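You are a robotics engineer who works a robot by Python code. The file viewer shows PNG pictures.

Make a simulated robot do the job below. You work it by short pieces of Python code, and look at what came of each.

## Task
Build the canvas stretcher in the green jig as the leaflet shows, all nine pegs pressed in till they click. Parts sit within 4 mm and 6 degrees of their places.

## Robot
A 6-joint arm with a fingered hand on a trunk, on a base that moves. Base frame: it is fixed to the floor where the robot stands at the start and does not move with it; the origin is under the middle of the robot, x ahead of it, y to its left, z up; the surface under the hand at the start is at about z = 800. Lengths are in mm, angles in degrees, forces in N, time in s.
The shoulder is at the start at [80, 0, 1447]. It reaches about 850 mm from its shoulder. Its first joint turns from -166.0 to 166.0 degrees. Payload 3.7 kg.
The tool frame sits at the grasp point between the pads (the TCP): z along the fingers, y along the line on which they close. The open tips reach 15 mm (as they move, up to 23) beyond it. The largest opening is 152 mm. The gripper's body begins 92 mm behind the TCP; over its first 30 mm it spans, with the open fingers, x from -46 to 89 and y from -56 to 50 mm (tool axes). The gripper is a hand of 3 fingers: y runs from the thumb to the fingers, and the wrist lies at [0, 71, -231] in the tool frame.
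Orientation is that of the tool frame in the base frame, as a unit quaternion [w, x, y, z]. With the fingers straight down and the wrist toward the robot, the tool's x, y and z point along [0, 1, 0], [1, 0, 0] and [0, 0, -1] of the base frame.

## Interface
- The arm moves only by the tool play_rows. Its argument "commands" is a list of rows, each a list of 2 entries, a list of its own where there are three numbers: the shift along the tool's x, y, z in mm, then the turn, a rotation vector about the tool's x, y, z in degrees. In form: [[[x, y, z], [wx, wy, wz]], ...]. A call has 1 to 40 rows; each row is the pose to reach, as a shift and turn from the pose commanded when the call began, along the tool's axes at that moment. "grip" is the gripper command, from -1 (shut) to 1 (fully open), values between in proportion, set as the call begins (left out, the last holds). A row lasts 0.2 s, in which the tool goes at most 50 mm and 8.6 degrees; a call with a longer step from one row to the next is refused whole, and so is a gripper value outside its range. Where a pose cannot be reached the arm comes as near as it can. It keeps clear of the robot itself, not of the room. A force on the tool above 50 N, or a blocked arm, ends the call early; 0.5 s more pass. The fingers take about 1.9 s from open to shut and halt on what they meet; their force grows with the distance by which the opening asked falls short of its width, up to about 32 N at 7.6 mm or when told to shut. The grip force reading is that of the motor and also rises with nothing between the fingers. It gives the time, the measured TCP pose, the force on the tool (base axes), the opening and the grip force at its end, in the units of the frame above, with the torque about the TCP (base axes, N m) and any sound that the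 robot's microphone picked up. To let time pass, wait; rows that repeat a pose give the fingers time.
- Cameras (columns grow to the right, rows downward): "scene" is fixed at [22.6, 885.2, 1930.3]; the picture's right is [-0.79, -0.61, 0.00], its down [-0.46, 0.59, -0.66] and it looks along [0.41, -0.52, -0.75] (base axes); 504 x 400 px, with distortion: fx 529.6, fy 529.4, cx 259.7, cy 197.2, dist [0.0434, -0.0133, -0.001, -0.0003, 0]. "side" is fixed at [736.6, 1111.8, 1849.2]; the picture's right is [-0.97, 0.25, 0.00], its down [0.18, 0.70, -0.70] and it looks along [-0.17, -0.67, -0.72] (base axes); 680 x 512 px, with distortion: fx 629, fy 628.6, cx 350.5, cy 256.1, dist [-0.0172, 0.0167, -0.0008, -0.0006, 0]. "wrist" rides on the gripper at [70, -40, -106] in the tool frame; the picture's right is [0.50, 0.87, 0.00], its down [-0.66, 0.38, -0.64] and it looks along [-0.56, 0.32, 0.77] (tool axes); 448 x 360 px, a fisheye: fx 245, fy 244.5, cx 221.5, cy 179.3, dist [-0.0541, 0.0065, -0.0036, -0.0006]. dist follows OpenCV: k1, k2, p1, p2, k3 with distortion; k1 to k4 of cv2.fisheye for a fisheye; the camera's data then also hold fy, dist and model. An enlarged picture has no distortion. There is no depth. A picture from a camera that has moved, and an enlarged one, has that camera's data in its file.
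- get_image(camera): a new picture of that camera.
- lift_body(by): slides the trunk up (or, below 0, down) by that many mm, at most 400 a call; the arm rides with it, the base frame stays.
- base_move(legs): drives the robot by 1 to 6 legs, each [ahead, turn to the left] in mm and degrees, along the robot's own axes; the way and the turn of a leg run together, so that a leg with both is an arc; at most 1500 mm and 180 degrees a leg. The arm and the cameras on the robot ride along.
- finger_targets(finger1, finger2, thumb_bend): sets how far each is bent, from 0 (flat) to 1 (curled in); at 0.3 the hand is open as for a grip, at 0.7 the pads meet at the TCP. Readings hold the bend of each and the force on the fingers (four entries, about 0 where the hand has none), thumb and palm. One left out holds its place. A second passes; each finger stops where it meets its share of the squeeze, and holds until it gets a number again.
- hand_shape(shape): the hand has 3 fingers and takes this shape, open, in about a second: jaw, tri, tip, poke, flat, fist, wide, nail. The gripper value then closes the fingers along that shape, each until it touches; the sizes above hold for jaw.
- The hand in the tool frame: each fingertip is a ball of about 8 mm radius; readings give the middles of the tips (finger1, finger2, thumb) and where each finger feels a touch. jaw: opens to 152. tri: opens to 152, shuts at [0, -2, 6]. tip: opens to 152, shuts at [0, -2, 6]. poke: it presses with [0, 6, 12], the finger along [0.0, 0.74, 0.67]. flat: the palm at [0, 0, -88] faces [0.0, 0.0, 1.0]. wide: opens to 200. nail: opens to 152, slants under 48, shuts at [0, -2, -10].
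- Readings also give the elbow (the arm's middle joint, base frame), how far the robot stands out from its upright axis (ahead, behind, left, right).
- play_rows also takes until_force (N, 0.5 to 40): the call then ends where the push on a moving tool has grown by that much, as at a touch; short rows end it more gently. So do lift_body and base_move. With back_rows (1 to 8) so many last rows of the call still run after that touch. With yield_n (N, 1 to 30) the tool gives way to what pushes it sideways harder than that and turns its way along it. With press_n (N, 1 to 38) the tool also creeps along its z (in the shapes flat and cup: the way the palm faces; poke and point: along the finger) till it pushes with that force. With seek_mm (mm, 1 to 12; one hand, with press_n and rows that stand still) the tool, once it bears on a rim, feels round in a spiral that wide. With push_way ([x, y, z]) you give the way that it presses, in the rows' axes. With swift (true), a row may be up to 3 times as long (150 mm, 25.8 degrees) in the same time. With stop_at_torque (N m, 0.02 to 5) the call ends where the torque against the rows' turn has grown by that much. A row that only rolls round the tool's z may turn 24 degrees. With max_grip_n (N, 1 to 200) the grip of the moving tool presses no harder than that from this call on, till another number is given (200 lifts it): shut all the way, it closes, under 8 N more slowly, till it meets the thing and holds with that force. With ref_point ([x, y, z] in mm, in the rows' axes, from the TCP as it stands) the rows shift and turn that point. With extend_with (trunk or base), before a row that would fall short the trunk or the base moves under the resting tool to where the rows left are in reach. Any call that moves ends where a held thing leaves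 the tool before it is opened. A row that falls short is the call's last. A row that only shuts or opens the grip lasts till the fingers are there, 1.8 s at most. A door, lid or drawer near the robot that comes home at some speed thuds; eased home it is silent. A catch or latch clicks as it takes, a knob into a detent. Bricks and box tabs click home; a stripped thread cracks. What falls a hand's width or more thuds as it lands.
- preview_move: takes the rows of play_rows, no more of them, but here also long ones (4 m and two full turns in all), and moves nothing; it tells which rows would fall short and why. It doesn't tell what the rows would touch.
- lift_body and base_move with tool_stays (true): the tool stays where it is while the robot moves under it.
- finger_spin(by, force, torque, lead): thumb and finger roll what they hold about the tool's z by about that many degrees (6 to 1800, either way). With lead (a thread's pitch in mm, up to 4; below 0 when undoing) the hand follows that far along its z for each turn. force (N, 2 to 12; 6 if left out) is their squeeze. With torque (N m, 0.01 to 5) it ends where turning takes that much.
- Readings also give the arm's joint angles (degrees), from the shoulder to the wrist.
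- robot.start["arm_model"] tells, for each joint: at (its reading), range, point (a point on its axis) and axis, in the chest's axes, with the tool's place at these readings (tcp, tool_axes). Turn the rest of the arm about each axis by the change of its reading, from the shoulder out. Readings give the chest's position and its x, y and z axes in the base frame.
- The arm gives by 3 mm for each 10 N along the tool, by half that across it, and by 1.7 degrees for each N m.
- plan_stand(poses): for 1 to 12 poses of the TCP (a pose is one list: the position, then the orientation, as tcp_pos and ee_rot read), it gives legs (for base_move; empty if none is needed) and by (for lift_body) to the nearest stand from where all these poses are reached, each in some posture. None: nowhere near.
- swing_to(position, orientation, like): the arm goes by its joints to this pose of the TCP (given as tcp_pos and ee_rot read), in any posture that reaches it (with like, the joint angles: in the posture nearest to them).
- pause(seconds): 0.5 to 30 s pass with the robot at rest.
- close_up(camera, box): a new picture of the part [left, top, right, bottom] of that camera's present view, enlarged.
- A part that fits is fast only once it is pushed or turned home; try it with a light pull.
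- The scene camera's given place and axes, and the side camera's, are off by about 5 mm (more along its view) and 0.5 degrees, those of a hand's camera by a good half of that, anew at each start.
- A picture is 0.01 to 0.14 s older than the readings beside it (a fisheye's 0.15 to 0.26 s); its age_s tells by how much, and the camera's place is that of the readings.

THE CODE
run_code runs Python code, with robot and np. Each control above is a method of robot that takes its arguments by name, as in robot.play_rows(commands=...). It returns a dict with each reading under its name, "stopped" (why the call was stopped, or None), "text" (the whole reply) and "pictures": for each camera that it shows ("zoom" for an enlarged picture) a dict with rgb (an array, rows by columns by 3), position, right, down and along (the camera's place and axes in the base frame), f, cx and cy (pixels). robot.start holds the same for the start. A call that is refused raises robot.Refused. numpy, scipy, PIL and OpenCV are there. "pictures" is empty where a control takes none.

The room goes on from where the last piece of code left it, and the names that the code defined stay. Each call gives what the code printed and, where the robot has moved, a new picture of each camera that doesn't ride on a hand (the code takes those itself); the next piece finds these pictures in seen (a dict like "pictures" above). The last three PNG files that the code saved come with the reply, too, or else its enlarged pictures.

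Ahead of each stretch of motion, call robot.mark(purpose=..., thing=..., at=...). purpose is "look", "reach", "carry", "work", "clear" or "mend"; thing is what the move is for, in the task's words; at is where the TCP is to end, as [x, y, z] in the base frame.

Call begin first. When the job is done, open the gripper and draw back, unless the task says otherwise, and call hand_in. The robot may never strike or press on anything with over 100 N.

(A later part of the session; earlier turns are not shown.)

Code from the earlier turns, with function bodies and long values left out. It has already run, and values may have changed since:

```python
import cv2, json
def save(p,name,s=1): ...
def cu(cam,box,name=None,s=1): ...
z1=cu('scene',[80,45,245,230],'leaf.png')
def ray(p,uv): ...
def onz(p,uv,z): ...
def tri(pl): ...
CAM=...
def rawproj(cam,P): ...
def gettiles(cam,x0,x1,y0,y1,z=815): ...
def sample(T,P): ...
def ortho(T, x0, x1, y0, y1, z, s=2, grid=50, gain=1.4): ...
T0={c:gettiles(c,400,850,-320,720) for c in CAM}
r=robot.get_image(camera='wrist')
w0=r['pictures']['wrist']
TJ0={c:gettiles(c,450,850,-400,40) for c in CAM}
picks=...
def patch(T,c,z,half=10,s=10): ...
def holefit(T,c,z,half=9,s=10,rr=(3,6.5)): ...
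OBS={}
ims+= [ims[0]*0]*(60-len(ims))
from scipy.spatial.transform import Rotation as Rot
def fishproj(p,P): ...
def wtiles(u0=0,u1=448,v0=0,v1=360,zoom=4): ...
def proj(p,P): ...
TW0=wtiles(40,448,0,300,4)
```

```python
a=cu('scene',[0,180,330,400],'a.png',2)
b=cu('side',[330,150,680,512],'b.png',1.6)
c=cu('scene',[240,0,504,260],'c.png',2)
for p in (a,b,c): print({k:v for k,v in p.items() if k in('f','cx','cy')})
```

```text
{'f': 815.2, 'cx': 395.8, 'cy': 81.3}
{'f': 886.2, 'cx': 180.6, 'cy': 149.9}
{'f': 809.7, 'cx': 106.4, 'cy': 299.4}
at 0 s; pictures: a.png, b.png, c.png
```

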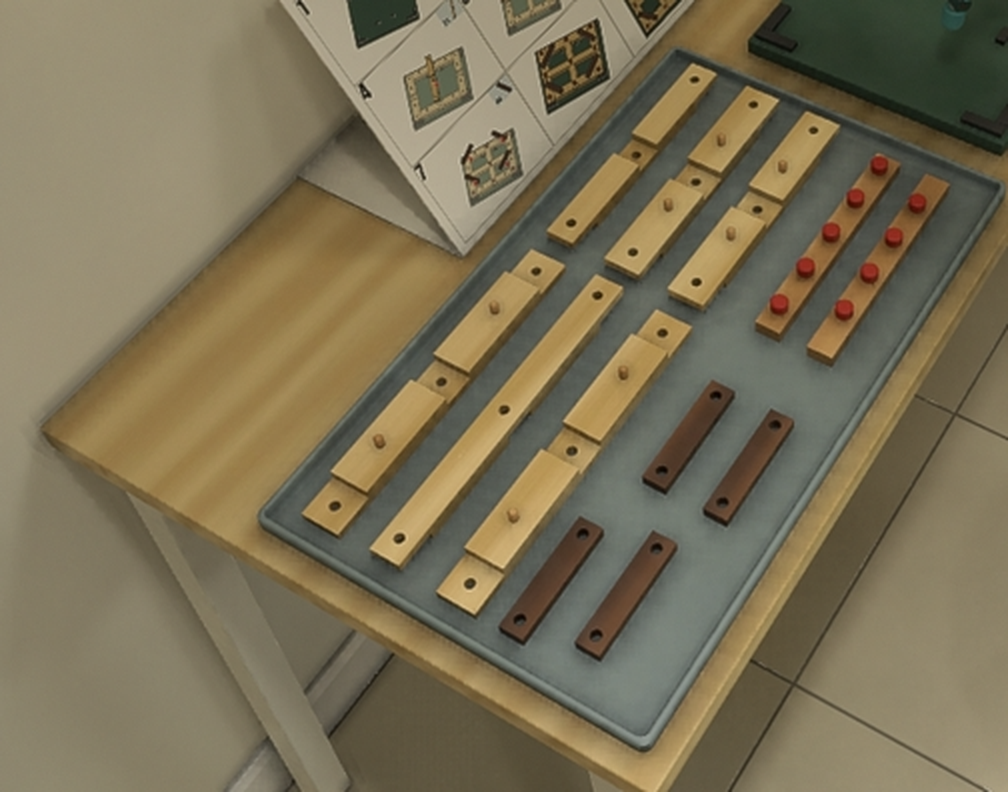

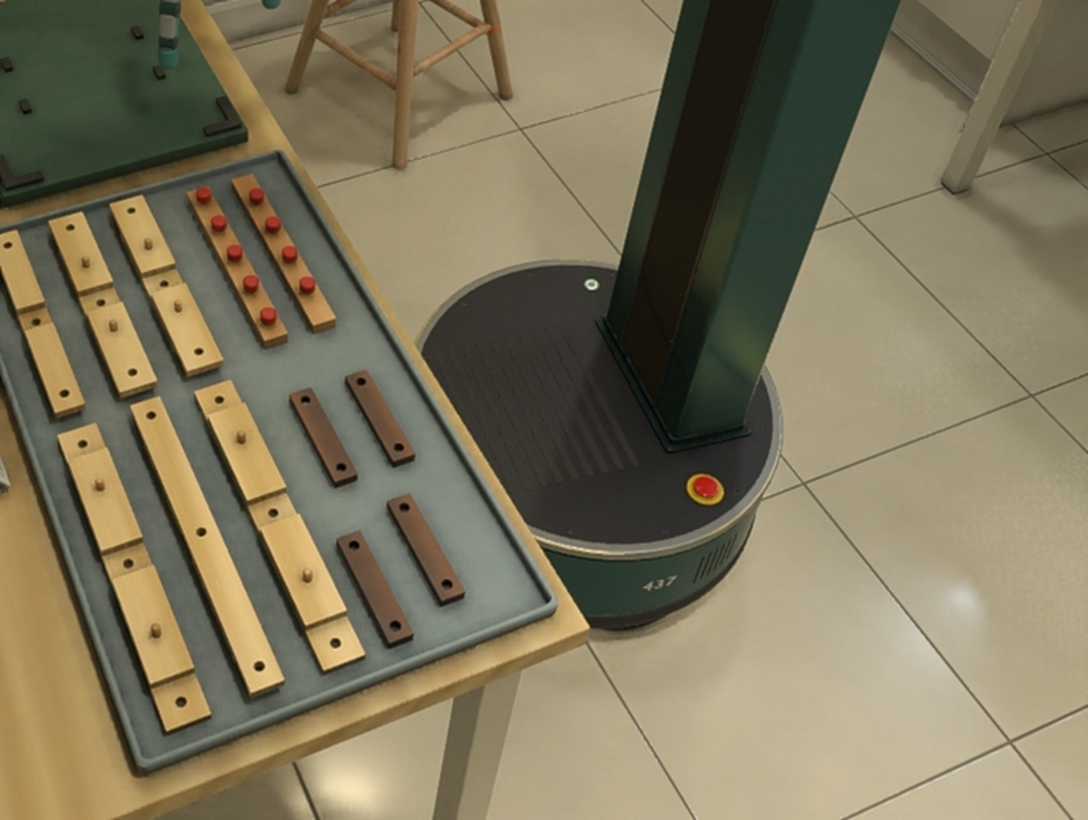

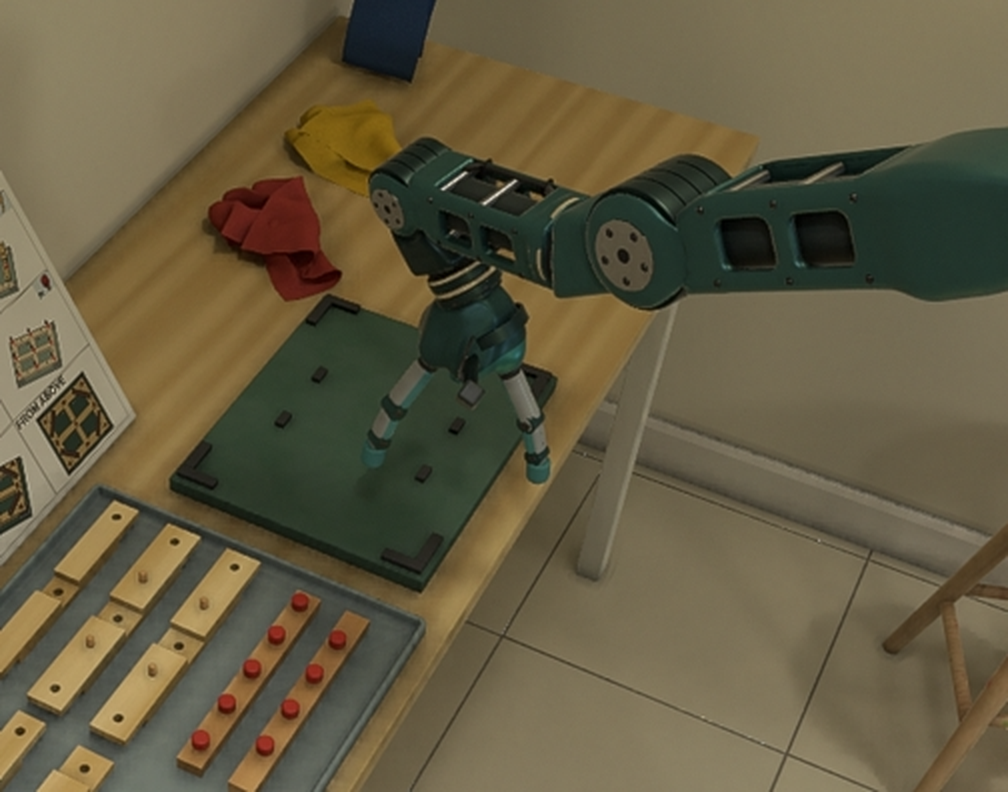

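```python
print('table corner',onz(b,np.array([[588,630],[330,190+10],[120,815]])/1.6,800).round(0))
print('table corner R',onz(c,np.array([[757,137],[340,15]])/2,800).round(0),'leg R foot',onz(c,np.array([[592,578]])/2,0).round(0))
print('leaflet bottom',onz(z1,[[231,389],[405,197]],800).round(0))
for zz in (220,260,300): print('base',zz,onz(b,np.array([[783,420],[560,262],[620,553],[418,345],[670,447],[598,320],[748,432]])/1.6,zz).round(0).tolist())
# leaflet top corners by both cameras
def rawray(cam,uv):
    p=robot.start['pictures'][cam];cc=CAM[cam]
    K=np.array([[cc['fx'],0,cc['cx']],[0,cc['fy'],cc['cy']],[0,0,1]])
    q=cv2.undistortPoints(np.array([[uv]],float),K,np.array(cc['d']))[0,0]
    d=q[0]*p['right']+q[1]*p['down']+p['along'];return p['position'],d/np.linalg.norm(d)
def trir(rs):
    A=np.zeros((3,3));b_=np.zeros(3)
    for o,d in rs:
        M=np.eye(3)-np.outer(d,d);A+=M;b_+=M@o
    return np.linalg.solve(A,b_)
print('leaf top',trir([rawray('scene',(88,138)),rawray('side',(112,305))]).round(0),trir([rawray('scene',(188,52)),rawray('side',(85,158))]).round(0))
AM=robot.start['arm_model']
def fk(q):
    R=np.eye(3);t=np.zeros(3);pts=[]
    for i in range(7):
        ax=np.array(AM['axis'][i]);p=np.array(AM['point'][i]);pts.append(R@p+t)
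        if np.linalg.norm(ax)<0.5: continue
        Ri=Rot.from_rotvec(ax/np.linalg.norm(ax)*np.radians(q[i]-AM['at'][i])).as_matrix()
        t=t+R@(p-Ri@p);R=R@Ri
    return R@np.array(AM['tcp'])+t,R@np.array(AM['tool_axes']).T,pts
for q in ([0,0,0,0,0,0,0],[0,0,0,90,0,0,0],[0,30,0,30,0,-60,0]):
    p,R,pts=fk(q);print(q,p.round(0),R.round(2).tolist(),np.round(pts).tolist())
```

```text
table corner [[357. 617. 800.]
 [425.  83. 800.]
 [751. 670. 800.]]
table corner R [[ 570. -916.  800.]
 [1147. -841.  800.]] leg R foot [[ 613. -864.    0.]]
leaflet bottom [[795. 363. 800.]
 [851. -48. 800.]]
base 220 [[-251.0, 107.0, 220.0], [-60.0, -261.0, 220.0], [63.0, 250.0, 220.0], [209.0, -155.0, 220.0], [-75.0, 110.0, 220.0], [-70.0, -134.0, 220.0], [-193.0, 114.0, 220.0]]
base 260 [[-226.0, 132.0, 260.0], [-41.0, -227.0, 260.0], [79.0, 272.0, 260.0], [222.0, -124.0, 260.0], [-55.0, 135.0, 260.0], [-51.0, -103.0, 260.0], [-170.0, 138.0, 260.0]]
base 300 [[-202.0, 157.0, 300.0], [-21.0, -193.0, 300.0], [96.0, 293.0, 300.0], [235.0, -93.0, 300.0], [-35.0, 159.0, 300.0], [-31.0, -72.0, 300.0], [-147.0, 163.0, 300.0]]
leaf top [ 949.  377. 1051.] [1004.  -38. 1056.]
[0, 0, 0, 0, 0, 0, 0] [ 174.    0. -825.] [[-0.0, 0.77, 0.64], [1.0, 0.0, 0.0], [0.0, 0.64, -0.77]] [[80.0, 0.0, 98.0], [80.0, 0.0, 0.0], [80.0, 0.0, -102.0], [115.0, 0.0, -341.0], [80.0, 0.0, -425.0], [80.0, 0.0, -603.0], [80.0, 0.0, -673.0]]
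[0, 0, 0, 90, 0, 0, 0] [ 599.    0. -282.] [[-0.0, -0.64, 0.77], [1.0, 0.0, 0.0], [-0.0, 0.77, 0.64]] [[80.0, 0.0, 98.0], [80.0, 0.0, 0.0], [80.0, 0.0, -102.0], [115.0, 0.0, -341.0], [199.0, 0.0, -376.0], [377.0, 0.0, -376.0], [447.0, 0.0, -376.0]]
[0, 30, 0, 30, 0, -60, 0] [ 584.    0. -661.] [[-0.0, 0.77, 0.64], [1.0, 0.0, 0.0], [-0.0, 0.64, -0.77]] [[80.0, 0.0, 98.0], [80.0, 0.0, 0.0], [131.0, 0.0, -89.0], [281.0, 0.0, -278.0], [336.0, 0.0, -350.0], [490.0, 0.0, -439.0], [490.0, 0.0, -509.0]]
at 0 s; pictures: none, as the robot has not moved
```

```python
TH=np.radians(7.9);N=np.array([np.cos(TH),np.sin(TH),0]);L=np.array([-np.sin(TH),np.cos(TH),0])
def Rpsi(psi,th=None):
    a=(TH if th is None else th)+np.radians(psi);y=np.array([np.cos(a),np.sin(a),0]);z=np.array([0,0,-1.]);return np.c_[np.cross(y,z),y,z]
_,R0,P0=fk([0]*7)
tcp0=fk([0]*7)[0];WT=R0.T@(P0[5]-tcp0);AT=R0.T@np.array([0,0,-1.])
print(WT,AT)
U=P0[3]-P0[1];F=P0[5]-P0[3];lu=np.hypot(U[0],U[2]);lf=np.hypot(F[0],F[2]);au=np.arctan2(U[0],-U[2]);af=np.arctan2(F[0],-F[2])
def ik(p,R,sh,hd=0):
    # sh: shoulder xyz, hd: heading deg ; branch J6<0
    Rz=Rot.from_euler('z',-hd,degrees=True).as_matrix()
    w=Rz@(p+R@WT-sh);Rr=Rz@R
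    az=np.arctan2(w[1],w[0]);h=np.hypot(w[0],w[1]);d=np.hypot(h,w[2])
    if d>=lu+lf: return None,d
    c=(d*d-lu*lu-lf*lf)/(2*lu*lf)
    if c<-1: return None,d
    e=np.arccos(c);g=np.arctan2(h,-w[2])-np.arctan2(lf*np.sin(e),lu+lf*np.cos(e))
    q2=g-au;q4=g+e-af-q2
    A=Rot.from_euler('z',az).as_matrix()@Rot.from_euler('y',-(q2+q4)).as_matrix()
    M=A.T@Rr@R0.T # = Rz(-q5) Ry(-q6) Rz(-q7)
    b_=np.arccos(np.clip(M[2,2],-1,1));a_=np.arctan2(M[1,2],M[0,2]);c_=np.arctan2(M[2,1],-M[2,0])
    return np.degrees([-az,q2,0,q4,-a_,-b_,-c_]),d
print(ik(np.array([519.9,-130.7,922.7]),Rpsi(-7.9),np.array([80,0,1447.])))
def margin(p,psi,sh,hd=0):
    q,d=ik(np.array(p,float),Rpsi(psi),np.array(sh,float),hd)
    if q is None: return -(d-600)/2-20,None
    return min((lu+lf-d)/2,q[1]+66,124-q[1],147-q[3],164-abs(q[4]),q[5]+115,-q[5]-12,172-abs(q[6])),q
JC=np.array([642,-172,0.])
def J(n,l,z): return JC+n*N+l*L+[0,0,z]
jobs={'LA':([708,471,825],J(102,0,843),0),'LB':([579,453,825],J(-102,0,843),0),'LC':([644,462,825],J(0,0,843),0),
'SA':([683,177,825],J(0,132,843),90),'SB':([619,169,825],J(0,-132,843),90),'SC':([748,186,825],J(0,0,843),90),
'Bfl':([516,543,822],J(74,104,858),45),'Bnr':([464,517,822],J(-74,-104,858),45),'Bfr':([516,384,822],J(74,-104,858),135),'Bnl':([460,377,822],J(-74,104,858),135)}
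def jobm(j,sh,step):
    best=(-999,)
    for ps in range(0,360,step):
        m1=[margin(np.array(j[0])+[0,0,dz],ps,sh) for dz in (0,60)]
        if min(m[0] for m in m1)<best[0]: continue
        for rot in (j[2],j[2]-180):
            m2=[margin(np.array(j[1])+[0,0,dz],ps+rot,sh) for dz in (0,40)]
            m=min(x[0] for x in m1+m2)
            if m1[0][1] is not None and m2[0][1] is not None and abs(m1[0][1][6]-m2[0][1][6])>170: m-=30
            if m>best[0]: best=(round(m),ps,rot)
    return best
import itertools,time
t=time.time()
for step in (180,60):
    res=[]
    for sx,sy,sz in itertools.product((240,300,360),(0,50,100,150,200),(1250,1320,1390)):
        r_={k:jobm(j,(sx,sy,sz),step) for k,j in jobs.items()}
        res.append((min(v[0] for v in r_.values()),(sx,sy,sz),r_))
    res.sort(key=lambda x:-x[0])
    for x in res[:4]: print(step,x)
print(time.time()-t)
```

```text
[ 6.85046871e-03  7.07223500e+01 -2.30593526e+02] [-1.98528071e-05 -6.42826613e-01  7.66011720e-01]
(array([  14.35658042,   49.3851736 ,    0.        ,   26.43267601,
        -10.09659123, -114.58796803,  -15.32574358]), np.float64(603.3899043536212))
180 (-12, (360, 50, 1390), {'LA': (-11, 180, -180), 'LB': (-2, 0, -180), 'LC': (-9, 180, 0), 'SA': (8, 180, -90), 'SB': (13, 180, -90), 'SC': (6, 180, -90), 'Bfl': (-9, 180, -135), 'Bnr': (15, 180, -135), 'Bfr': (-12, 0, 135), 'Bnl': (-3, 180, -45)})
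180 (-15, (300, 50, 1320), {'LA': (-13, 180, -180), 'LB': (-10, 0, -180), 'LC': (-9, 180, 0), 'SA': (2, 180, -90), 'SB': (4, 180, -90), 'SC': (1, 180, -90), 'Bfl': (-15, 180, -135), 'Bnr': (5, 180, -135), 'Bfr': (-7, 180, -45), 'Bnl': (2, 180, -45)})
180 (-17, (360, 100, 1390), {'LA': (-3, 180, -180), 'LB': (-10, 0, -180), 'LC': (-3, 180, 0), 'SA': (-1, 180, -90), 'SB': (1, 180, -90), 'SC': (-2, 180, -90), 'Bfl': (-4, 180, -135), 'Bnr': (21, 180, -135), 'Bfr': (-17, 0, 135), 'Bnl': (-15, 0, 135)})
180 (-20, (360, 50, 1320), {'LA': (-8, 180, 0), 'LB': (-14, 0, -180), 'LC': (-14, 180, 0), 'SA': (3, 180, -90), 'SB': (9, 180, -90), 'SC': (3, 180, -90), 'Bfl': (-19, 180, -135), 'Bnr': (5, 180, -135), 'Bfr': (-20, 180, 135), 'Bnl': (-4, 180, -45)})
60 (-5, (360, 50, 1390), {'LA': (7, 240, 0), 'LB': (-2, 0, -180), 'LC': (-5, 240, 0), 'SA': (8, 180, -90), 'SB': (25, 240, -90), 'SC': (11, 240, -90), 'Bfl': (4, 300, -135), 'Bnr': (27, 300, -135), 'Bfr': (-4, 240, -45), 'Bnl': (-3, 180, -45)})
60 (-6, (240, 100, 1250), {'LA': (2, 240, 0), 'LB': (-6, 120, 0), 'LC': (4, 120, 0), 'SA': (-6, 180, -90), 'SB': (1, 240, -90), 'SC': (3, 240, -90), 'Bfl': (2, 300, -135), 'Bnr': (7, 300, -135), 'Bfr': (4, 240, -45), 'Bnl': (-1, 240, -45)})
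60 (-6, (300, 100, 1320), {'LA': (7, 240, 0), 'LB': (-6, 120, 0), 'LC': (4, 120, 0), 'SA': (-5, 180, -90), 'SB': (9, 240, -90), 'SC': (8, 240, -90), 'Bfl': (6, 300, -135), 'Bnr': (17, 300, -135), 'Bfr': (7, 240, -45), 'Bnl': (0, 240, -45)})
60 (-6, (360, 150, 1320), {'LA': (2, 120, 0), 'LB': (1, 300, -180), 'LC': (-6, 120, 0), 'SA': (5, 240, -90), 'SB': (6, 120, -90), 'SC': (10, 240, -90), 'Bfl': (14, 300, -135), 'Bnr': (14, 300, -135), 'Bfr': (4, 240, -45), 'Bnl': (-6, 240, -45)})
5.616169452667236
at 0 s; pictures: none, as the robot has not moved
```

```python
from functools import lru_cache
ZS=(1170,1220,1270,1320,1370,1420,1470)
def posem(p,ps,sxy,dzs):
    out=[]
    for sz in ZS:
        ms=[margin(np.array(p)+[0,0,dz],ps,(sxy[0],sxy[1],sz)) for dz in dzs]
        out.append((min(m[0] for m in ms),sz,ms[0][1]))
    return max(out,key=lambda x:x[0])
def jobm2(j,sxy,step):
    best=(-999,)
    for ps in range(0,360,step):
        m1=posem(j[0],ps,sxy,(0,50))
        if m1[0]<best[0]:continue
        for rot in (j[2],j[2]-180):
            m2=posem(j[1],ps+rot,sxy,(0,30))
            m=min(m1[0],m2[0])
            if m1[2] is not None and m2[2] is not None and abs(m1[2][6]-m2[2][6])>170: m-=8
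            if m>best[0]: best=(round(m),ps,rot,m1[1],m2[1],None if m1[2] is None else int(m1[2][6]),None if m2[2] is None else int(m2[2][6]))
    return best
t=time.time()
for step in (180,60):
    res=[]
    for sx,sy in itertools.product((220,270,320,370,420),(-25,25,75,125,175,225,275)):
        r_={k:jobm2(j,(sx,sy),step) for k,j in jobs.items()}
        res.append((min(v[0] for v in r_.values()),(sx,sy),r_))
    res.sort(key=lambda x:-x[0])
    for x in res[:4]: print(step,x)
print(time.time()-t)
```

```text
180 (5, (420, 225), {'LA': (19, 180, 0, 1470, 1370, -127, 111), 'LB': (13, 180, 0, 1470, 1420, -108, 87), 'LC': (18, 180, 0, 1470, 1420, -119, 97), 'SA': (14, 180, -90, 1470, 1470, 145, -133), 'SB': (5, 180, -90, 1470, 1320, 130, -157), 'SC': (7, 180, -90, 1470, 1470, 153, -143), 'Bfl': (24, 180, -135, 1470, 1470, -93, -83), 'Bnr': (25, 180, -135, 1470, 1320, -86, -119), 'Bfr': (9, 180, -45, 1470, 1320, -95, 153), 'Bnl': (16, 180, -45, 1470, 1470, -78, 135)})
180 (4, (420, 75), {'LA': (24, 180, 0, 1370, 1420, -121, 123), 'LB': (17, 180, 0, 1420, 1470, -105, 89), 'LC': (22, 180, 0, 1420, 1470, -111, 104), 'SA': (14, 180, -90, 1470, 1470, -154, -103), 'SB': (24, 180, -90, 1470, 1470, -142, -139), 'SC': (9, 180, -90, 1470, 1470, -160, -127), 'Bfl': (12, 180, 45, 1370, 1470, -98, 88), 'Bnr': (20, 180, -135, 1420, 1470, -87, -101), 'Bfr': (4, 0, 135, 1470, 1470, 53, 162), 'Bnl': (7, 0, 135, 1470, 1470, 61, 155)})
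180 (3, (370, 225), {'LA': (19, 180, 0, 1470, 1320, -132, 119), 'LB': (18, 180, 0, 1470, 1420, -118, 92), 'LC': (20, 180, 0, 1470, 1370, -126, 107), 'SA': (10, 180, -90, 1470, 1470, 149, -126), 'SB': (8, 180, -90, 1470, 1270, 140, -153), 'SC': (5, 180, -90, 1470, 1420, 155, -141), 'Bfl': (16, 180, -135, 1470, 1420, -100, -85), 'Bnr': (22, 180, -135, 1470, 1270, -93, -118), 'Bfr': (3, 180, -45, 1470, 1270, -110, 159), 'Bnl': (15, 180, -45, 1470, 1470, -94, 146)})
180 (2, (370, 275), {'LA': (14, 180, 0, 1470, 1220, -141, 122), 'LB': (13, 180, 0, 1470, 1370, -124, 93), 'LC': (16, 180, 0, 1470, 1320, -135, 107), 'SA': (22, 180, -90, 1470, 1470, 136, -131), 'SB': (2, 180, -90, 1470, 1170, 126, -157), 'SC': (13, 180, -90, 1470, 1370, 143, -148), 'Bfl': (18, 180, -135, 1470, 1420, -103, -86), 'Bnr': (18, 180, -135, 1470, 1170, -94, -123), 'Bfr': (2, 180, -45, 1470, 1170, -118, 157), 'Bnl': (20, 180, -45, 1470, 1470, -94, 141)})
60 (20, (420, 175), {'LA': (22, 180, 0, 1420, 1370, -127, 118), 'LB': (21, 300, -180, 1470, 1470, 91, 148), 'LC': (20, 180, 0, 1470, 1420, -113, 102), 'SA': (27, 240, -90, 1470, 1470, 90, 138), 'SB': (24, 240, -90, 1470, 1320, 83, 131), 'SC': (31, 240, -90, 1470, 1470, 93, 126), 'Bfl': (34, 300, -135, 1470, 1470, 104, 131), 'Bnr': (27, 180, -135, 1470, 1370, -85, -115), 'Bfr': (22, 300, 135, 1470, 1320, 91, -132), 'Bnl': (28, 300, 135, 1470, 1470, 100, -126)})
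60 (19, (370, 125), {'LA': (27, 180, 0, 1370, 1370, -131, 126), 'LB': (23, 180, 0, 1420, 1470, -115, 93), 'LC': (25, 180, 0, 1420, 1470, -121, 104), 'SA': (19, 120, 90, 1470, 1470, -96, 91), 'SB': (30, 240, -90, 1470, 1370, 97, 136), 'SC': (29, 240, -90, 1470, 1470, 99, 139), 'Bfl': (23, 300, -135, 1420, 1470, 105, 145), 'Bnr': (34, 300, -135, 1420, 1420, 113, 111), 'Bfr': (21, 300, 135, 1470, 1320, 91, -125), 'Bnl': (27, 300, 135, 1470, 1470, 98, -111)})
60 (18, (420, 125), {'LA': (26, 180, 0, 1370, 1420, -127, 117), 'LB': (18, 300, -180, 1470, 1470, 94, 151), 'LC': (28, 180, 0, 1420, 1470, -116, 100), 'SA': (21, 240, -90, 1470, 1470, 99, 148), 'SB': (34, 240, -90, 1470, 1370, 94, 132), 'SC': (36, 240, -90, 1470, 1470, 100, 131), 'Bfl': (29, 300, -135, 1420, 1470, 112, 139), 'Bnr': (30, 300, -135, 1420, 1420, 120, 107), 'Bfr': (26, 300, 135, 1470, 1370, 97, -126), 'Bnl': (27, 300, 135, 1470, 1470, 107, -117)})
60 (17, (320, 125), {'LA': (21, 180, 0, 1320, 1320, -139, 133), 'LB': (28, 180, 0, 1420, 1470, -120, 98), 'LC': (27, 180, 0, 1370, 1420, -131, 115), 'SA': (24, 120, 90, 1470, 1470, -98, 95), 'SB': (26, 240, -90, 1470, 1320, 98, 144), 'SC': (23, 240, -90, 1420, 1470, 104, 145), 'Bfl': (19, 300, -135, 1370, 1470, 106, 150), 'Bnr': (32, 300, -135, 1420, 1370, 106, 121), 'Bfr': (17, 300, 135, 1470, 1270, 85, -123), 'Bnl': (21, 300, 135, 1470, 1470, 91, -106)})
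30.8856999874115
at 0 s; pictures: none, as the robot has not moved
```

```python
def jobm3(j,sxy,step,fam=None):
    best=(-999,)
    for ps in range(0,360,step):
        m1=posem(j[0],ps,sxy,(0,45))
        if m1[0]<best[0] or m1[2] is None:continue
        if fam and np.sign(m1[2][6])!=fam: continue
        for rot in (j[2],j[2]-180):
            m2=posem(j[1],ps+rot,sxy,(0,25))
            if m2[2] is None or m1[2][6]*m2[2][6]<0: continue
            m=min(m1[0],m2[0])
            if m>best[0]: best=(round(m),ps,rot,m1[1],m2[1],int(m1[2][6]),int(m2[2][6]))
    return best
t=time.time()
for step,fam in ((180,-1),(180,1),(60,-1),(60,1)):
    res=[]
    for sx,sy in itertools.product((220,270,320,370,420,470),(-25,25,75,125,175,225,275)):
        r_={k:jobm3(j,(sx,sy),step,fam) for k,j in jobs.items()}
        res.append((sorted(v[0] for v in r_.values()),(sx,sy),r_))
    res.sort(key=lambda x:-sum(max(-15,min(v,12)) for v in x[0]))
    for x in res[:3]: print(step,fam,x[1:])
print(time.time()-t)
```

```text
180 -1 ((320, 25), {'LA': (-6, 180, -180, 1170, 1370, -138, -29), 'LB': (-2, 180, -180, 1320, 1470, -122, -46), 'LC': (2, 180, -180, 1270, 1470, -129, -32), 'SA': (15, 180, -90, 1470, 1470, -153, -92), 'SB': (20, 180, -90, 1470, 1370, -148, -133), 'SC': (12, 180, -90, 1470, 1470, -155, -109), 'Bfl': (8, 180, -135, 1270, 1470, -112, -56), 'Bnr': (24, 180, -135, 1320, 1470, -106, -87), 'Bfr': (-5, 180, -45, 1420, 1470, -110, -176), 'Bnl': (14, 180, -45, 1470, 1470, -97, -156)})
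180 -1 ((470, 75), {'LA': (2, 180, -180, 1370, 1470, -118, -41), 'LB': (10, 180, -180, 1420, 1470, -100, -70), 'LC': (2, 180, -180, 1420, 1470, -106, -55), 'SA': (24, 180, -90, 1470, 1470, -143, -105), 'SB': (21, 180, -90, 1470, 1470, -124, -148), 'SC': (15, 180, -90, 1470, 1470, -153, -135), 'Bfl': (8, 180, -135, 1370, 1470, -93, -72), 'Bnr': (17, 180, -135, 1420, 1470, -81, -108), 'Bfr': (-8, 180, 135, 1470, 1420, -86, -14), 'Bnl': (-17, 180, 135, 1470, 1470, -78, -21)})
180 -1 ((320, -25), {'LA': (-12, 180, -180, 1170, 1370, -129, -25), 'LB': (-7, 180, -180, 1270, 1470, -121, -40), 'LC': (-3, 180, -180, 1170, 1470, -132, -28), 'SA': (23, 180, -90, 1470, 1470, -142, -85), 'SB': (29, 180, -90, 1470, 1420, -137, -123), 'SC': (17, 180, -90, 1420, 1470, -150, -103), 'Bfl': (4, 180, -135, 1170, 1470, -114, -50), 'Bnr': (17, 180, -135, 1220, 1470, -111, -84), 'Bfr': (3, 180, -45, 1370, 1470, -113, -168), 'Bnl': (32, 180, -45, 1420, 1470, -101, -137)})
180 1 ((470, 175), {'LA': (3, 0, -180, 1470, 1420, 32, 108), 'LB': (1, 0, -180, 1470, 1470, 51, 78), 'LC': (0, 0, -180, 1470, 1470, 42, 90), 'SA': (-12, 180, 90, 1470, 1470, 162, 25), 'SB': (-22, 180, 90, 1470, 1220, 148, 16), 'SC': (1, 180, 90, 1470, 1470, 168, 14), 'Bfl': (10, 0, -135, 1470, 1470, 59, 72), 'Bnr': (-3, 0, -135, 1470, 1370, 67, 48), 'Bfr': (2, 0, 135, 1470, 1420, 55, 147), 'Bnl': (9, 0, 135, 1470, 1470, 65, 126)})
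180 1 ((470, 75), {'LA': (-3, 0, -180, 1370, 1470, 45, 112), 'LB': (6, 0, -180, 1470, 1470, 50, 81), 'LC': (3, 0, -180, 1420, 1470, 49, 97), 'SA': (-15, 0, -90, 1470, 1470, 15, 38), 'SB': (-15, 0, -90, 1470, 1420, 20, 16), 'SC': (-12, 0, -90, 1470, 1470, 12, 24), 'Bfl': (8, 0, -135, 1370, 1470, 68, 83), 'Bnr': (3, 0, -135, 1420, 1470, 69, 48), 'Bfr': (8, 0, 135, 1470, 1470, 61, 154), 'Bnl': (13, 0, 135, 1470, 1470, 69, 129)})
180 1 ((470, 125), {'LA': (-1, 0, -180, 1420, 1470, 40, 106), 'LB': (5, 0, -180, 1470, 1470, 52, 80), 'LC': (6, 0, -180, 1470, 1470, 42, 94), 'SA': (-17, 0, -90, 1470, 1470, 5, 31), 'SB': (-18, 0, -90, 1470, 1320, 6, 17), 'SC': (-14, 0, -90, 1470, 1470, 3, 19), 'Bfl': (10, 0, -135, 1420, 1470, 65, 77), 'Bnr': (0, 0, -135, 1470, 1470, 64, 38), 'Bfr': (5, 0, 135, 1470, 1470, 59, 148), 'Bnl': (11, 0, 135, 1470, 1470, 68, 127)})
60 -1 ((470, 175), {'LA': (4, 180, -180, 1420, 1420, -122, -52), 'LB': (19, 180, -180, 1470, 1470, -97, -73), 'LC': (13, 180, -180, 1470, 1470, -106, -59), 'SA': (16, 120, -90, 1470, 1470, -98, -77), 'SB': (20, 120, -90, 1470, 1320, -90, -101), 'SC': (28, 120, -90, 1470, 1470, -101, -84), 'Bfl': (20, 180, -135, 1470, 1470, -84, -85), 'Bnr': (22, 180, -135, 1470, 1370, -78, -122), 'Bfr': (7, 240, 135, 1470, 1320, -157, -81), 'Bnl': (15, 240, 135, 1470, 1470, -127, -81)})
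60 -1 ((470, 125), {'LA': (8, 180, -180, 1420, 1470, -116, -43), 'LB': (14, 180, -180, 1470, 1470, -95, -72), 'LC': (7, 180, -180, 1470, 1470, -102, -58), 'SA': (10, 120, -90, 1470, 1470, -88, -70), 'SB': (20, 120, -90, 1470, 1370, -78, -97), 'SC': (23, 120, -90, 1470, 1470, -93, -82), 'Bfl': (17, 240, -135, 1470, 1470, -150, -135), 'Bnr': (18, 180, -135, 1470, 1420, -76, -116), 'Bfr': (9, 240, 135, 1470, 1420, -155, -68), 'Bnl': (11, 240, 135, 1470, 1470, -133, -75)})
60 -1 ((470, 225), {'LA': (3, 180, -180, 1470, 1370, -120, -58), 'LB': (15, 180, -180, 1470, 1420, -98, -79), 'LC': (11, 180, -180, 1470, 1420, -110, -66), 'SA': (21, 120, -90, 1470, 1470, -111, -82), 'SB': (15, 120, -90, 1470, 1220, -110, -109), 'SC': (25, 120, -90, 1470, 1420, -111, -92), 'Bfl': (25, 180, -135, 1470, 1470, -86, -89), 'Bnr': (20, 180, -135, 1470, 1320, -78, -125), 'Bfr': (7, 240, 135, 1470, 1270, -162, -83), 'Bnl': (18, 240, 135, 1470, 1470, -116, -84)})
60 1 ((470, 125), {'LA': (11, 240, 0, 1470, 1470, 157, 54), 'LB': (30, 300, -180, 1470, 1470, 101, 139), 'LC': (6, 0, -180, 1470, 1470, 42, 94), 'SA': (36, 240, -90, 1470, 1470, 97, 133), 'SB': (32, 240, -90, 1470, 1370, 90, 127), 'SC': (37, 240, -90, 1470, 1470, 101, 123), 'Bfl': (38, 300, -135, 1420, 1470, 120, 131), 'Bnr': (26, 300, -135, 1420, 1420, 128, 102), 'Bfr': (5, 0, 135, 1470, 1470, 59, 148), 'Bnl': (11, 0, 135, 1470, 1470, 68, 127)})
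60 1 ((470, 75), {'LA': (6, 240, 0, 1470, 1470, 162, 61), 'LB': (29, 300, -180, 1420, 1470, 111, 140), 'LC': (3, 0, -180, 1420, 1470, 49, 97), 'SA': (23, 240, -90, 1470, 1470, 110, 146), 'SB': (32, 240, -90, 1470, 1420, 109, 126), 'SC': (41, 240, -90, 1470, 1470, 110, 127), 'Bfl': (28, 300, -135, 1370, 1470, 125, 141), 'Bnr': (32, 300, -135, 1420, 1470, 127, 98), 'Bfr': (8, 0, 135, 1470, 1470, 61, 154), 'Bnl': (13, 0, 135, 1470, 1470, 69, 129)})
60 1 ((270, 75), {'LA': (8, 240, 0, 1270, 1320, 147, 79), 'LB': (11, 240, 0, 1420, 1470, 152, 57), 'LC': (13, 240, 0, 1370, 1420, 147, 68), 'SA': (6, 300, -90, 1420, 1470, 56, 104), 'SB': (21, 240, -90, 1470, 1370, 105, 148), 'SC': (10, 240, -90, 1370, 1470, 112, 159), 'Bfl': (8, 300, -135, 1270, 1470, 111, 163), 'Bnr': (27, 300, -135, 1370, 1370, 106, 130), 'Bfr': (17, 240, -45, 1470, 1220, 150, 121), 'Bnl': (8, 240, -45, 1470, 1470, 161, 111)})
57.93206000328064
at 0 s; pictures: none, as the robot has not moved
```

```python
ZZ=np.arange(1200,1481,20)
def okz(p,ps,sxy,dzs,mm=5,fam=1):
    out=[]
    for sz in ZZ:
        ms=[margin(np.array(p)+[0,0,dz],ps,(sxy[0],sxy[1],sz)) for dz in dzs]
        if min(m[0] for m in ms)>=mm and all(m[1][6]*fam>0 and m[1][1]>-12 for m in ms): out.append(int(sz))
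    return (out[0],out[-1]) if out else None
def table(sxy,fam,mm=4):
    print('stand',sxy,fam)
    for k,j in jobs.items():
        o=[]
        for ps in range(0,360,60):
            a_=okz(j[0],ps,sxy,(0,45),mm,fam)
            if not a_: continue
            for rot in (j[2],j[2]-180):
                b_=okz(j[1],ps+rot,sxy,(0,25),mm,fam)
                if b_: o.append((ps,rot,a_,b_))
        print('  ',k,o)
for sxy,fam in (((270,85),1),((320,85),1),((370,100),1),((320,120),1),((320,150),-1),((370,125),-1)):
    table(sxy,fam)
```

```text
stand (270, 85) 1
   LA [(240, 0, (1200, 1340), (1260, 1320))]
   LB [(240, 0, (1200, 1480), (1440, 1480))]
   LC [(240, 0, (1200, 1420), (1380, 1440))]
   SA [(300, -90, (1420, 1440), (1260, 1480))]
   SB [(240, -90, (1280, 1480), (1200, 1420)), (300, -90, (1460, 1480), (1200, 1320))]
   SC [(240, -90, (1200, 1440), (1300, 1480))]
   Bfl [(300, -135, (1200, 1380), (1340, 1480))]
   Bnr [(300, -135, (1220, 1440), (1200, 1480))]
   Bfr [(240, -45, (1220, 1480), (1200, 1320))]
   Bnl [(240, -45, (1340, 1480), (1300, 1480)), (300, -45, (1320, 1480), (1480, 1480))]
stand (320, 85) 1
   LA [(240, 0, (1200, 1400), (1320, 1400))]
   LB [(240, 0, (1280, 1480), (1480, 1480))]
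   LC [(240, 0, (1200, 1460), (1420, 1480))]
   SA [(300, -90, (1460, 1480), (1300, 1480))]
   SB [(240, -90, (1280, 1480), (1200, 1460)), (300, -90, (1480, 1480), (1260, 1360))]
   SC [(240, -90, (1220, 1480), (1220, 1480)), (300, -90, (1420, 1420), (1300, 1480))]
   Bfl [(300, -135, (1200, 1420), (1300, 1480))]
   Bnr [(300, -135, (1220, 1460), (1200, 1480))]
   Bfr [(240, -45, (1340, 1480), (1200, 1400))]
   Bnl []
stand (370, 100) 1
   LA [(240, 0, (1200, 1460), (1360, 1440))]
   LB []
   LC [(240, 0, (1240, 1480), (1440, 1480))]
   SA [(300, -90, (1480, 1480), (1320, 1480))]
   SB [(240, -90, (1300, 1340), (1200, 1480))]
   SC [(240, -90, (1260, 1480), (1200, 1480)), (300, -90, (1440, 1480), (1340, 1480))]
   Bfl [(0, -135, (1380, 1380), (1360, 1480)), (300, -135, (1200, 1460), (1240, 1480))]
   Bnr [(0, -135, (1400, 1420), (1420, 1440)), (300, -135, (1220, 1480), (1240, 1480))]
   Bfr []
   Bnl []
stand (320, 120) 1
   LA [(240, 0, (1200, 1420), (1320, 1360))]
   LB [(240, 0, (1240, 1480), (1460, 1480))]
   LC [(240, 0, (1200, 1480), (1400, 1440))]
   SA [(300, -90, (1460, 1480), (1300, 1480))]
   SB [(240, -90, (1300, 1480), (1200, 1420))]
   SC [(240, -90, (1240, 1480), (1200, 1480)), (300, -90, (1420, 1420), (1300, 1480))]
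   Bfl [(300, -135, (1220, 1460), (1220, 1480))]
   Bnr [(0, -135, (1420, 1420), (1380, 1400)), (300, -135, (1240, 1480), (1200, 1480))]
   Bfr [(240, -45, (1260, 1480), (1200, 1340))]
   Bnl []
stand (320, 150) -1
   LA [(120, 0, (1280, 1360), (1200, 1460))]
   LB [(180, -180, (1220, 1480), (1440, 1480))]
   LC [(120, 0, (1360, 1420), (1480, 1480))]
   SA [(120, -90, (1280, 1480), (1440, 1480))]
   SB [(120, -90, (1300, 1480), (1200, 1240))]
   SC [(120, -90, (1240, 1480), (1360, 1440))]
   Bfl [(180, -135, (1220, 1480), (1380, 1480))]
   Bnr [(180, -135, (1260, 1480), (1220, 1420))]
   Bfr [(120, -45, (1440, 1480), (1200, 1340))]
   Bnl [(120, -45, (1480, 1480), (1300, 1480))]
stand (370, 125) -1
   LA [(120, 0, (1320, 1380), (1220, 1480))]
   LB [(180, -180, (1240, 1480), (1460, 1480))]
   LC [(180, -180, (1200, 1480), (1460, 1460))]
   SA [(120, -90, (1300, 1480), (1460, 1480))]
   SB [(120, -90, (1320, 1480), (1260, 1360))]
   SC [(120, -90, (1280, 1480), (1380, 1480))]
   Bfl [(180, -135, (1240, 1480), (1420, 1480))]
   Bnr [(180, -135, (1280, 1480), (1240, 1480))]
   Bfr [(120, -45, (1480, 1480), (1200, 1420))]
   Bnl []
at 0 s; pictures: none, as the robot has not moved
```

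```python
from scipy.optimize import least_squares
CAL={'scene':np.zeros(6),'side':np.zeros(6),'wrist':np.zeros(6)} # dt (cam axes, mm), dr (deg)
def axes(p): 
    M=np.c_[p['right'],p['down'],p['along']];u,s,v=np.linalg.svd(M);return u@v
def corr(p,cal,X):
    A=axes(p);o=np.asarray(p['position']);dR=Rot.from_rotvec(np.radians(cal[3:])).as_matrix()
    return o+(((X-o)@A-cal[:3])@dR)@A.T
def uncorr(p,cal,X):
    A=axes(p);o=np.asarray(p['position']);dR=Rot.from_rotvec(np.radians(cal[3:])).as_matrix()
    return o+(((X-o)@A)@dR.T+cal[:3])@A.T
def toplane(o,X,z):
    X=np.atleast_2d(X);d=X-o;return o+d*((z-o[2])/d[:,2])[:,None]
def jigboxes(g):
    cx,cy,th,z0,h,A,B,C,t,c1,c2,s0,s1,t2=g;bx=[]
    for sn in(1,-1):
        for sl in(1,-1):
            bx.append((sn*(A-c1),sn*(A+t),sl*B,sl*(B+t)));bx.append((sn*A,sn*(A+t),sl*(B-c2),sl*(B+t)));bx.append((sn*(C-t2),sn*C,sl*s0,sl*s1))
    n=np.array([np.cos(np.radians(th)),np.sin(np.radians(th)),0]);l=np.array([-n[1],n[0],0])
    return np.array([[np.array([cx,cy,z])+a*n+b*l for z in(z0,z0+h) for a,b in((q[0],q[2]),(q[1],q[2]),(q[1],q[3]),(q[0],q[3]))] for q in bx])
from scipy.spatial import ConvexHull
from matplotlib.path import Path
```

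```text
Traceback (most recent call last):
  File "code13", line 22, in <module>
    from matplotlib.path import Path
ModuleNotFoundError: No module named 'matplotlib'
at 0 s; pictures: none, as the robot has not moved
```

```python
def sil_samples(boxes,o,step=2.0,trim=2.0):
    # returns list of (box,i,j,t) silhouette samples of the union of convex bodies as seen from o
    zz=820;polys=[];hs=[]
    for B_ in boxes:
        q=toplane(o,B_,zz)[:,:2];h=ConvexHull(q).vertices;polys.append(np.float32(q[h]));hs.append(h)
    out=[]
    for bi,(B_,h) in enumerate(zip(boxes,hs)):
        for k in range(len(h)):
            i,j=h[k],h[(k+1)%len(h)];a_,b_=polys[bi][k],polys[bi][(k+1)%len(h)];ln=np.linalg.norm(b_-a_)
            if ln<2*trim+1 or abs(B_[i][2]-B_[j][2])>1: continue
            nrm=np.array([b_[1]-a_[1],a_[0]-b_[0]])/ln
            for s in np.arange(trim,ln-trim,step):
                p=a_+(b_-a_)*s/ln+nrm*0.3
                if any(cv2.pointPolygonTest(polys[m],(float(p[0]),float(p[1])),True)>-1.5 for m in range(len(boxes)) if m!=bi and abs(polys[m][0]-p).max()<400): continue
                out.append((bi,i,j,s/ln))
    return out
def edge_search(T,P,Nn,rng,feat):
    s=np.arange(-rng,rng+1e-6,0.1)
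    G=P[:,None,:]+Nn[:,None,:]*s[None,:,None]
    Tt=np.c_[-Nn[:,1],Nn[:,0],np.zeros(len(Nn))]
    im=sum(sample(T,G+Tt[:,None,:]*k) for k in(-0.6,0,0.6))/3
    f=feat(im);from scipy.ndimage import gaussian_filter1d
    d=gaussian_filter1d(f,3,axis=1,order=1,mode='nearest');k=d.argmax(1)
    return P+Nn*s[k][:,None],d.max(1),im,k
def jig_obs(T,cal,g,rng):
    p=T[0];bx=jigboxes(g);bn=corr(p,cal,bx.reshape(-1,3)).reshape(bx.shape);o=p['position']
    S=sil_samples(bn,o)
    a_=toplane(o,np.array([bn[s[0],s[1]] for s in S]),825);b_=toplane(o,np.array([bn[s[0],s[2]] for s in S]),825);t=np.array([s[3] for s in S])[:,None]
    P=a_+(b_-a_)*t;d=(b_-a_)/np.linalg.norm(b_-a_,axis=1)[:,None];Nn=np.c_[d[:,1],-d[:,0],d[:,2]*0]
    Q,st,im,k=edge_search(T,P,Nn,rng,lambda im:(im[...,1]-im[...,0])/(im.sum(-1)+20))
    n=im.shape[1];idx=np.arange(len(k));ins=im[idx,np.clip(k-10,0,n-1)];outs=im[idx,np.clip(k+10,0,n-1)]
    ok=(st>0.004)&(k>3)&(k<n-4)&(ins[:,1]-ins[:,0]<6)&(ins.sum(1)<260)&(outs[:,1]>outs[:,2]*1.12)&(outs[:,1]>outs[:,0]*1.1)
    return [s for s,f in zip(S,ok) if f],Q[ok]
def jig_res(p,cal,g,ob):
    S,Q=ob;bx=jigboxes(g);bn=corr(p,cal,bx.reshape(-1,3)).reshape(bx.shape);o=p['position'];S=np.array(S)[:,:3].astype(int)
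    a_=toplane(o,bn[S[:,0],S[:,1]],825);b_=toplane(o,bn[S[:,0],S[:,2]],825);d=(b_-a_)/np.linalg.norm(b_-a_,axis=1)[:,None]
    return (Q-a_)[:,0]*d[:,1]-(Q-a_)[:,1]*d[:,0]
g0=np.array([641,-172,7.8,818,8,121.5,151.5,82.5,10,30,40,30,50,10.])
JV={'scene':TJ0['scene'],'side':TJ0['side'],'wrist':TW0};JOB={}
for cam,T in JV.items():
    g=g0.copy()
    if cam=='wrist': g[:2]=(640,-177)
    for rng in (5,3,2,1.5):
        ob=jig_obs(T,np.zeros(6),g,rng)
        fr=[0,1,2] if rng>4 else [0,1,2,3,5,6,7,8,9,10,11,12,13] if False else [0,1,2,5,6,7,8,9,10,11,12,13]
        def f(x):
            gg=g.copy();gg[fr]=x;return jig_res(T[0],np.zeros(6),gg,ob)
        s=least_squares(f,g[fr],loss='soft_l1',f_scale=0.3);g[fr]=s.x
    JOB[cam]=ob
    print(cam,len(ob[0]),g.round(2),np.std(s.fun).round(2))
```

```text
scene 172 [ 642.85 -169.21    7.87  818.      8.    121.24  150.39   81.75    9.89
   29.94   39.17   31.71   47.56    7.73] 0.37
side 229 [ 646.81 -174.49    7.99  818.      8.    120.85  151.03   82.83   11.21
   29.92   39.45   31.94   48.22    9.12] 0.48
wrist 145 [2029.94    7.68    7.78  818.      8.   1521.48  152.09 1483.2    11.91
   30.1    40.39   31.11   49.18    8.83] 0.15
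at 0 s; pictures: none, as the robot has not moved
```

```python
PC={'scene':T0['scene'][0],'side':T0['side'][0]}
WOBS=[] # (pic, name, nominal point)
for n,(u,v) in {'SC3':(124,287),'SA3':(150,477),'SB3':(176,668)}.items():
    c_,R_,im=holefit(TW0,(850-v/3,120-u/3),828);WOBS.append((TW0[0],n,np.r_[c_,828]));print(n,c_,R_)
names=list(OBS)
lev={n:(2 if n[0]=='B' else 1 if n in('LA1','LA2','LA3','LB1','LB2','LB3','SA2','SB2','SC2') else 0) for n in names}
XY={n:(OBS[n]['scene'][:2]+OBS[n]['side'][:2])/2 for n in names};LV=np.array([819.7,810.7,813.3])
GJ=np.array([643,-171,7.9,818,8,121.5,151.5,82.5,10,30,40,31,49,9.])
HOBS=[] # (cam, pic, world point known, nominal point on ray, sigma)
def BA(verbose=True):
    global GJ,LV,XY
    def unpack(x):
        return dict(scene=x[:6],side=x[6:12],wrist=x[12:18]),x[18:32],x[32:35],x[35:].reshape(-1,2)
    def f(x,parts=False):
        cal,g,lv,xy=unpack(x);X=np.c_[xy,[lv[lev[n]] for n in names]];R=[]
        for cam in PC:
            q=toplane(PC[cam]['position'],corr(PC[cam],cal[cam],X),815)
            R.append(((q-np.array([OBS[n][cam] for n in names]))[:,:2]/0.12).ravel())
        R.append(np.concatenate([(toplane(p['position'],corr(p,cal['wrist'],X[[names.index(n)]]),q[2])[0]-q)[:2]/0.5 for p,n,q in WOBS]))
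        for cam in JOB: R.append(jig_res(JV[cam][0],cal[cam],g,JOB[cam])/(0.6 if cam!='wrist' else 1.0))
        if HOBS: R.append(np.concatenate([(toplane(p['position'],corr(p,cal[cam],Xw[None]),q[2])[0]-q)[:2]/sg for cam,p,Xw,q,sg in HOBS]))
        R.append(np.r_[cal['scene']/[3,3,6,.35,.35,.35],cal['side']/[3,3,6,.35,.35,.35],cal['wrist']/[2,2,3,.22,.22,.22]])
        return R if parts else np.concatenate(R)
    x0=np.r_[CAL['scene'],CAL['side'],CAL['wrist'],GJ,LV,np.ravel([XY[n] for n in names])]
    s=least_squares(f,x0,loss='soft_l1',f_scale=2,x_scale='jac')
    cal,GJ,LV,xy=unpack(s.x);CAL.update(cal);XY=dict(zip(names,xy))
    if verbose:
        print({k:v.round(2).tolist() for k,v in CAL.items()});print(GJ.round(2),LV.round(2),[round(float(np.sqrt(np.mean(r**2))),2) for r in f(s.x,True)])
    return s
for rng in (4,2.5,1.5):
    for cam,T in JV.items():
        g=GJ.copy()
        if rng==4: g[:2]={'scene':(642.8,-169.2),'side':(646.8,-174.5),'wrist':(640,-176)}[cam]
        JOB[cam]=jig_obs(T,CAL[cam],g,rng)
    print([len(JOB[c_][0]) for c_ in JOB]);s=BA()
cov=np.linalg.inv(s.jac.T@s.jac);print(np.sqrt(np.diag(cov))[18:37].round(2))
for k in ('LA','LB','LC','SA','SB','SC'):
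    d=XY[k+'1']-XY[k+'3'];print(k,XY[k+'2'].round(1),np.linalg.norm(d).round(2),np.degrees(np.arctan2(-d[0],d[1])).round(2))
for k in ('B1','B2','B3','B4'):
    d=XY[k+'a']-XY[k+'b'];print(k,((XY[k+'a']+XY[k+'b'])/2).round(1),np.linalg.norm(d).round(2),np.degrees(np.arctan2(-d[0],d[1])).round(2))
```

```text
SC3 [754.46452406  78.86366019] 4.440740214651499
SA3 [690.96735677  70.09855643] 4.492456063117179
SB3 [627.44844906  61.44920968] 4.510648592597952
[199, 236, 111]
{'scene': [-0.48, -3.58, -4.52, 0.08, 0.28, -0.09], 'side': [0.85, 0.84, 3.84, 0.25, 0.09, 0.02], 'wrist': [-0.03, -0.8, 0.6, -0.14, -0.07, -0.14]}
[ 641.45 -180.61    7.86  820.96    4.84  120.67  150.36   83.12   12.02
   29.86   39.85   30.13   49.7     9.57] [823.6  814.52 816.53] [0.4, 0.4, 0.21, 0.45, 0.47, 0.16, 0.53]
[206, 261, 192]
{'scene': [-0.6, -3.95, -4.56, 0.09, 0.29, -0.11], 'side': [0.93, 0.76, 3.78, 0.26, 0.07, 0.01], 'wrist': [-0.05, -0.91, 0.68, -0.32, -0.04, -0.1]}
[ 641.97 -181.31    7.87  821.12    4.74  120.68  150.39   83.23   12.08
   29.92   39.92   29.98   49.83    9.65] [823.69 814.59 816.62] [0.41, 0.41, 0.25, 0.42, 0.42, 0.15, 0.62]
[208, 261, 190]
{'scene': [-0.87, -3.81, -4.43, 0.1, 0.3, -0.11], 'side': [1.17, 0.91, 4.07, 0.27, 0.06, 0.02], 'wrist': [-0.11, -0.74, 0.7, -0.3, -0.05, -0.12]}
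[ 641.89 -181.42    7.88  821.13    4.75  120.63  150.39   83.24   12.1
   29.89   39.93   30.08   49.87    9.68] [823.73 814.63 816.63] [0.4, 0.4, 0.2, 0.44, 0.38, 0.15, 0.62]
[2.21 2.6  0.11 2.64 0.18 0.45 0.57 0.32 0.12 0.17 0.2  0.21 0.27 0.14
 2.62 2.64 2.64 1.87 2.38]
LA [704.9 465.9] 263.93 7.85
LB [576.1 448. ] 263.93 7.84
LC [640.5 456.9] 263.93 7.84
SA [679.8 171.9] 203.85 7.87
SB [615.4 162.9] 203.77 7.87
SC [744.1 180.9] 203.87 7.85
B1 [513.2 537.5] 80.6 7.87
B2 [513.  378.7] 80.7 7.92
B3 [460.9 512.2] 80.58 7.89
B4 [457.4 371.1] 80.61 7.85
at 0 s; pictures: none, as the robot has not moved
```

```python
def setframe():
    global TH,N,L,JC
    TH=np.radians(GJ[2]);N=np.array([np.cos(TH),np.sin(TH),0]);L=np.array([-np.sin(TH),np.cos(TH),0]);JC=np.array([GJ[0],GJ[1],0.])
setframe()
def toJ(X):
    X=np.asarray(X,float)
    d=X[...,:2]-JC[:2];r=np.stack([d@N[:2],d@L[:2]],-1)
    return np.concatenate([r,X[...,2:]],-1)
def csample(T,cam,P):
    return sample(T,corr(T[0],CAL[cam],P.reshape(-1,3)).reshape(P.shape))
def oj(T,cam,n0,n1,l0,l1,z,s=6,grid=10,gain=1.5):
    H=int((n1-n0)*s);W=int((l1-l0)*s)
    gl,gn=np.meshgrid(l1-np.arange(W)/s,n1-np.arange(H)/s)
    P=JC+gn[...,None]*N+gl[...,None]*L+[0,0,z]
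    im=np.clip(csample(T,cam,P)*gain,0,255).astype(np.uint8).copy()
    if grid:
        for x in np.arange(np.ceil(n0/grid)*grid,n1,grid):
            r=int(round((n1-x)*s));cv2.line(im,(0,r),(10,r),(255,255,255),1);cv2.putText(im,str(int(x)),(12,r+4),0,0.38,(255,255,255),1)
        for y in np.arange(np.ceil(l0/grid)*grid,l1,grid):
            r=int(round((l1-y)*s));cv2.line(im,(r,0),(r,10),(255,255,255),1);cv2.putText(im,str(int(y)),(r-10,22),0,0.38,(255,255,255),1)
    return im
for k in XY: print(k,toJ(XY[k]).round(2),end='; ')
save(np.vstack([np.hstack([oj(JV[c_],c_,-140,-70,10,170,826.5,s=7,gain=2.2)]) for c_ in JV]),'a.png')
save(np.vstack([oj(T0[c_],c_,-140,-15,200,460,824,s=6) for c_ in T0]),'b.png')
save(np.vstack([oj(T0[c_],c_,-15,120,470,800,823.7,s=5,gain=1.15) for c_ in T0]),'c.png')
```

```text
LA1 [151.18 764.53]; LA2 [151.16 632.52]; LA3 [151.03 500.6 ]; LC1 [ 86.17 764.49]; LC2 [ 86.14 632.49]; LC3 [ 86.   500.56]; LB1 [ 21.14 764.47]; LB2 [ 21.12 632.48]; LB3 [ 20.99 500.54]; SC1 [151.   446.68]; SC2 [150.88 344.88]; SC3 [150.91 242.81]; SA1 [ 85.97 446.66]; SA2 [ 85.94 344.76]; SA3 [ 85.95 242.8 ]; SB1 [ 20.97 446.62]; SB2 [ 20.98 344.71]; SB3 [ 20.95 242.85]; B1a [-28.96 770.03]; B1b [-28.98 689.43]; B2a [-50.99 612.89]; B2b [-50.92 532.19]; B3a [-84.24 752.13]; B3b [-84.22 671.55]; B4a [-107.    612.88]; B4b [-107.03  532.27];
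at 0 s; pictures: a.png, b.png, c.png
```

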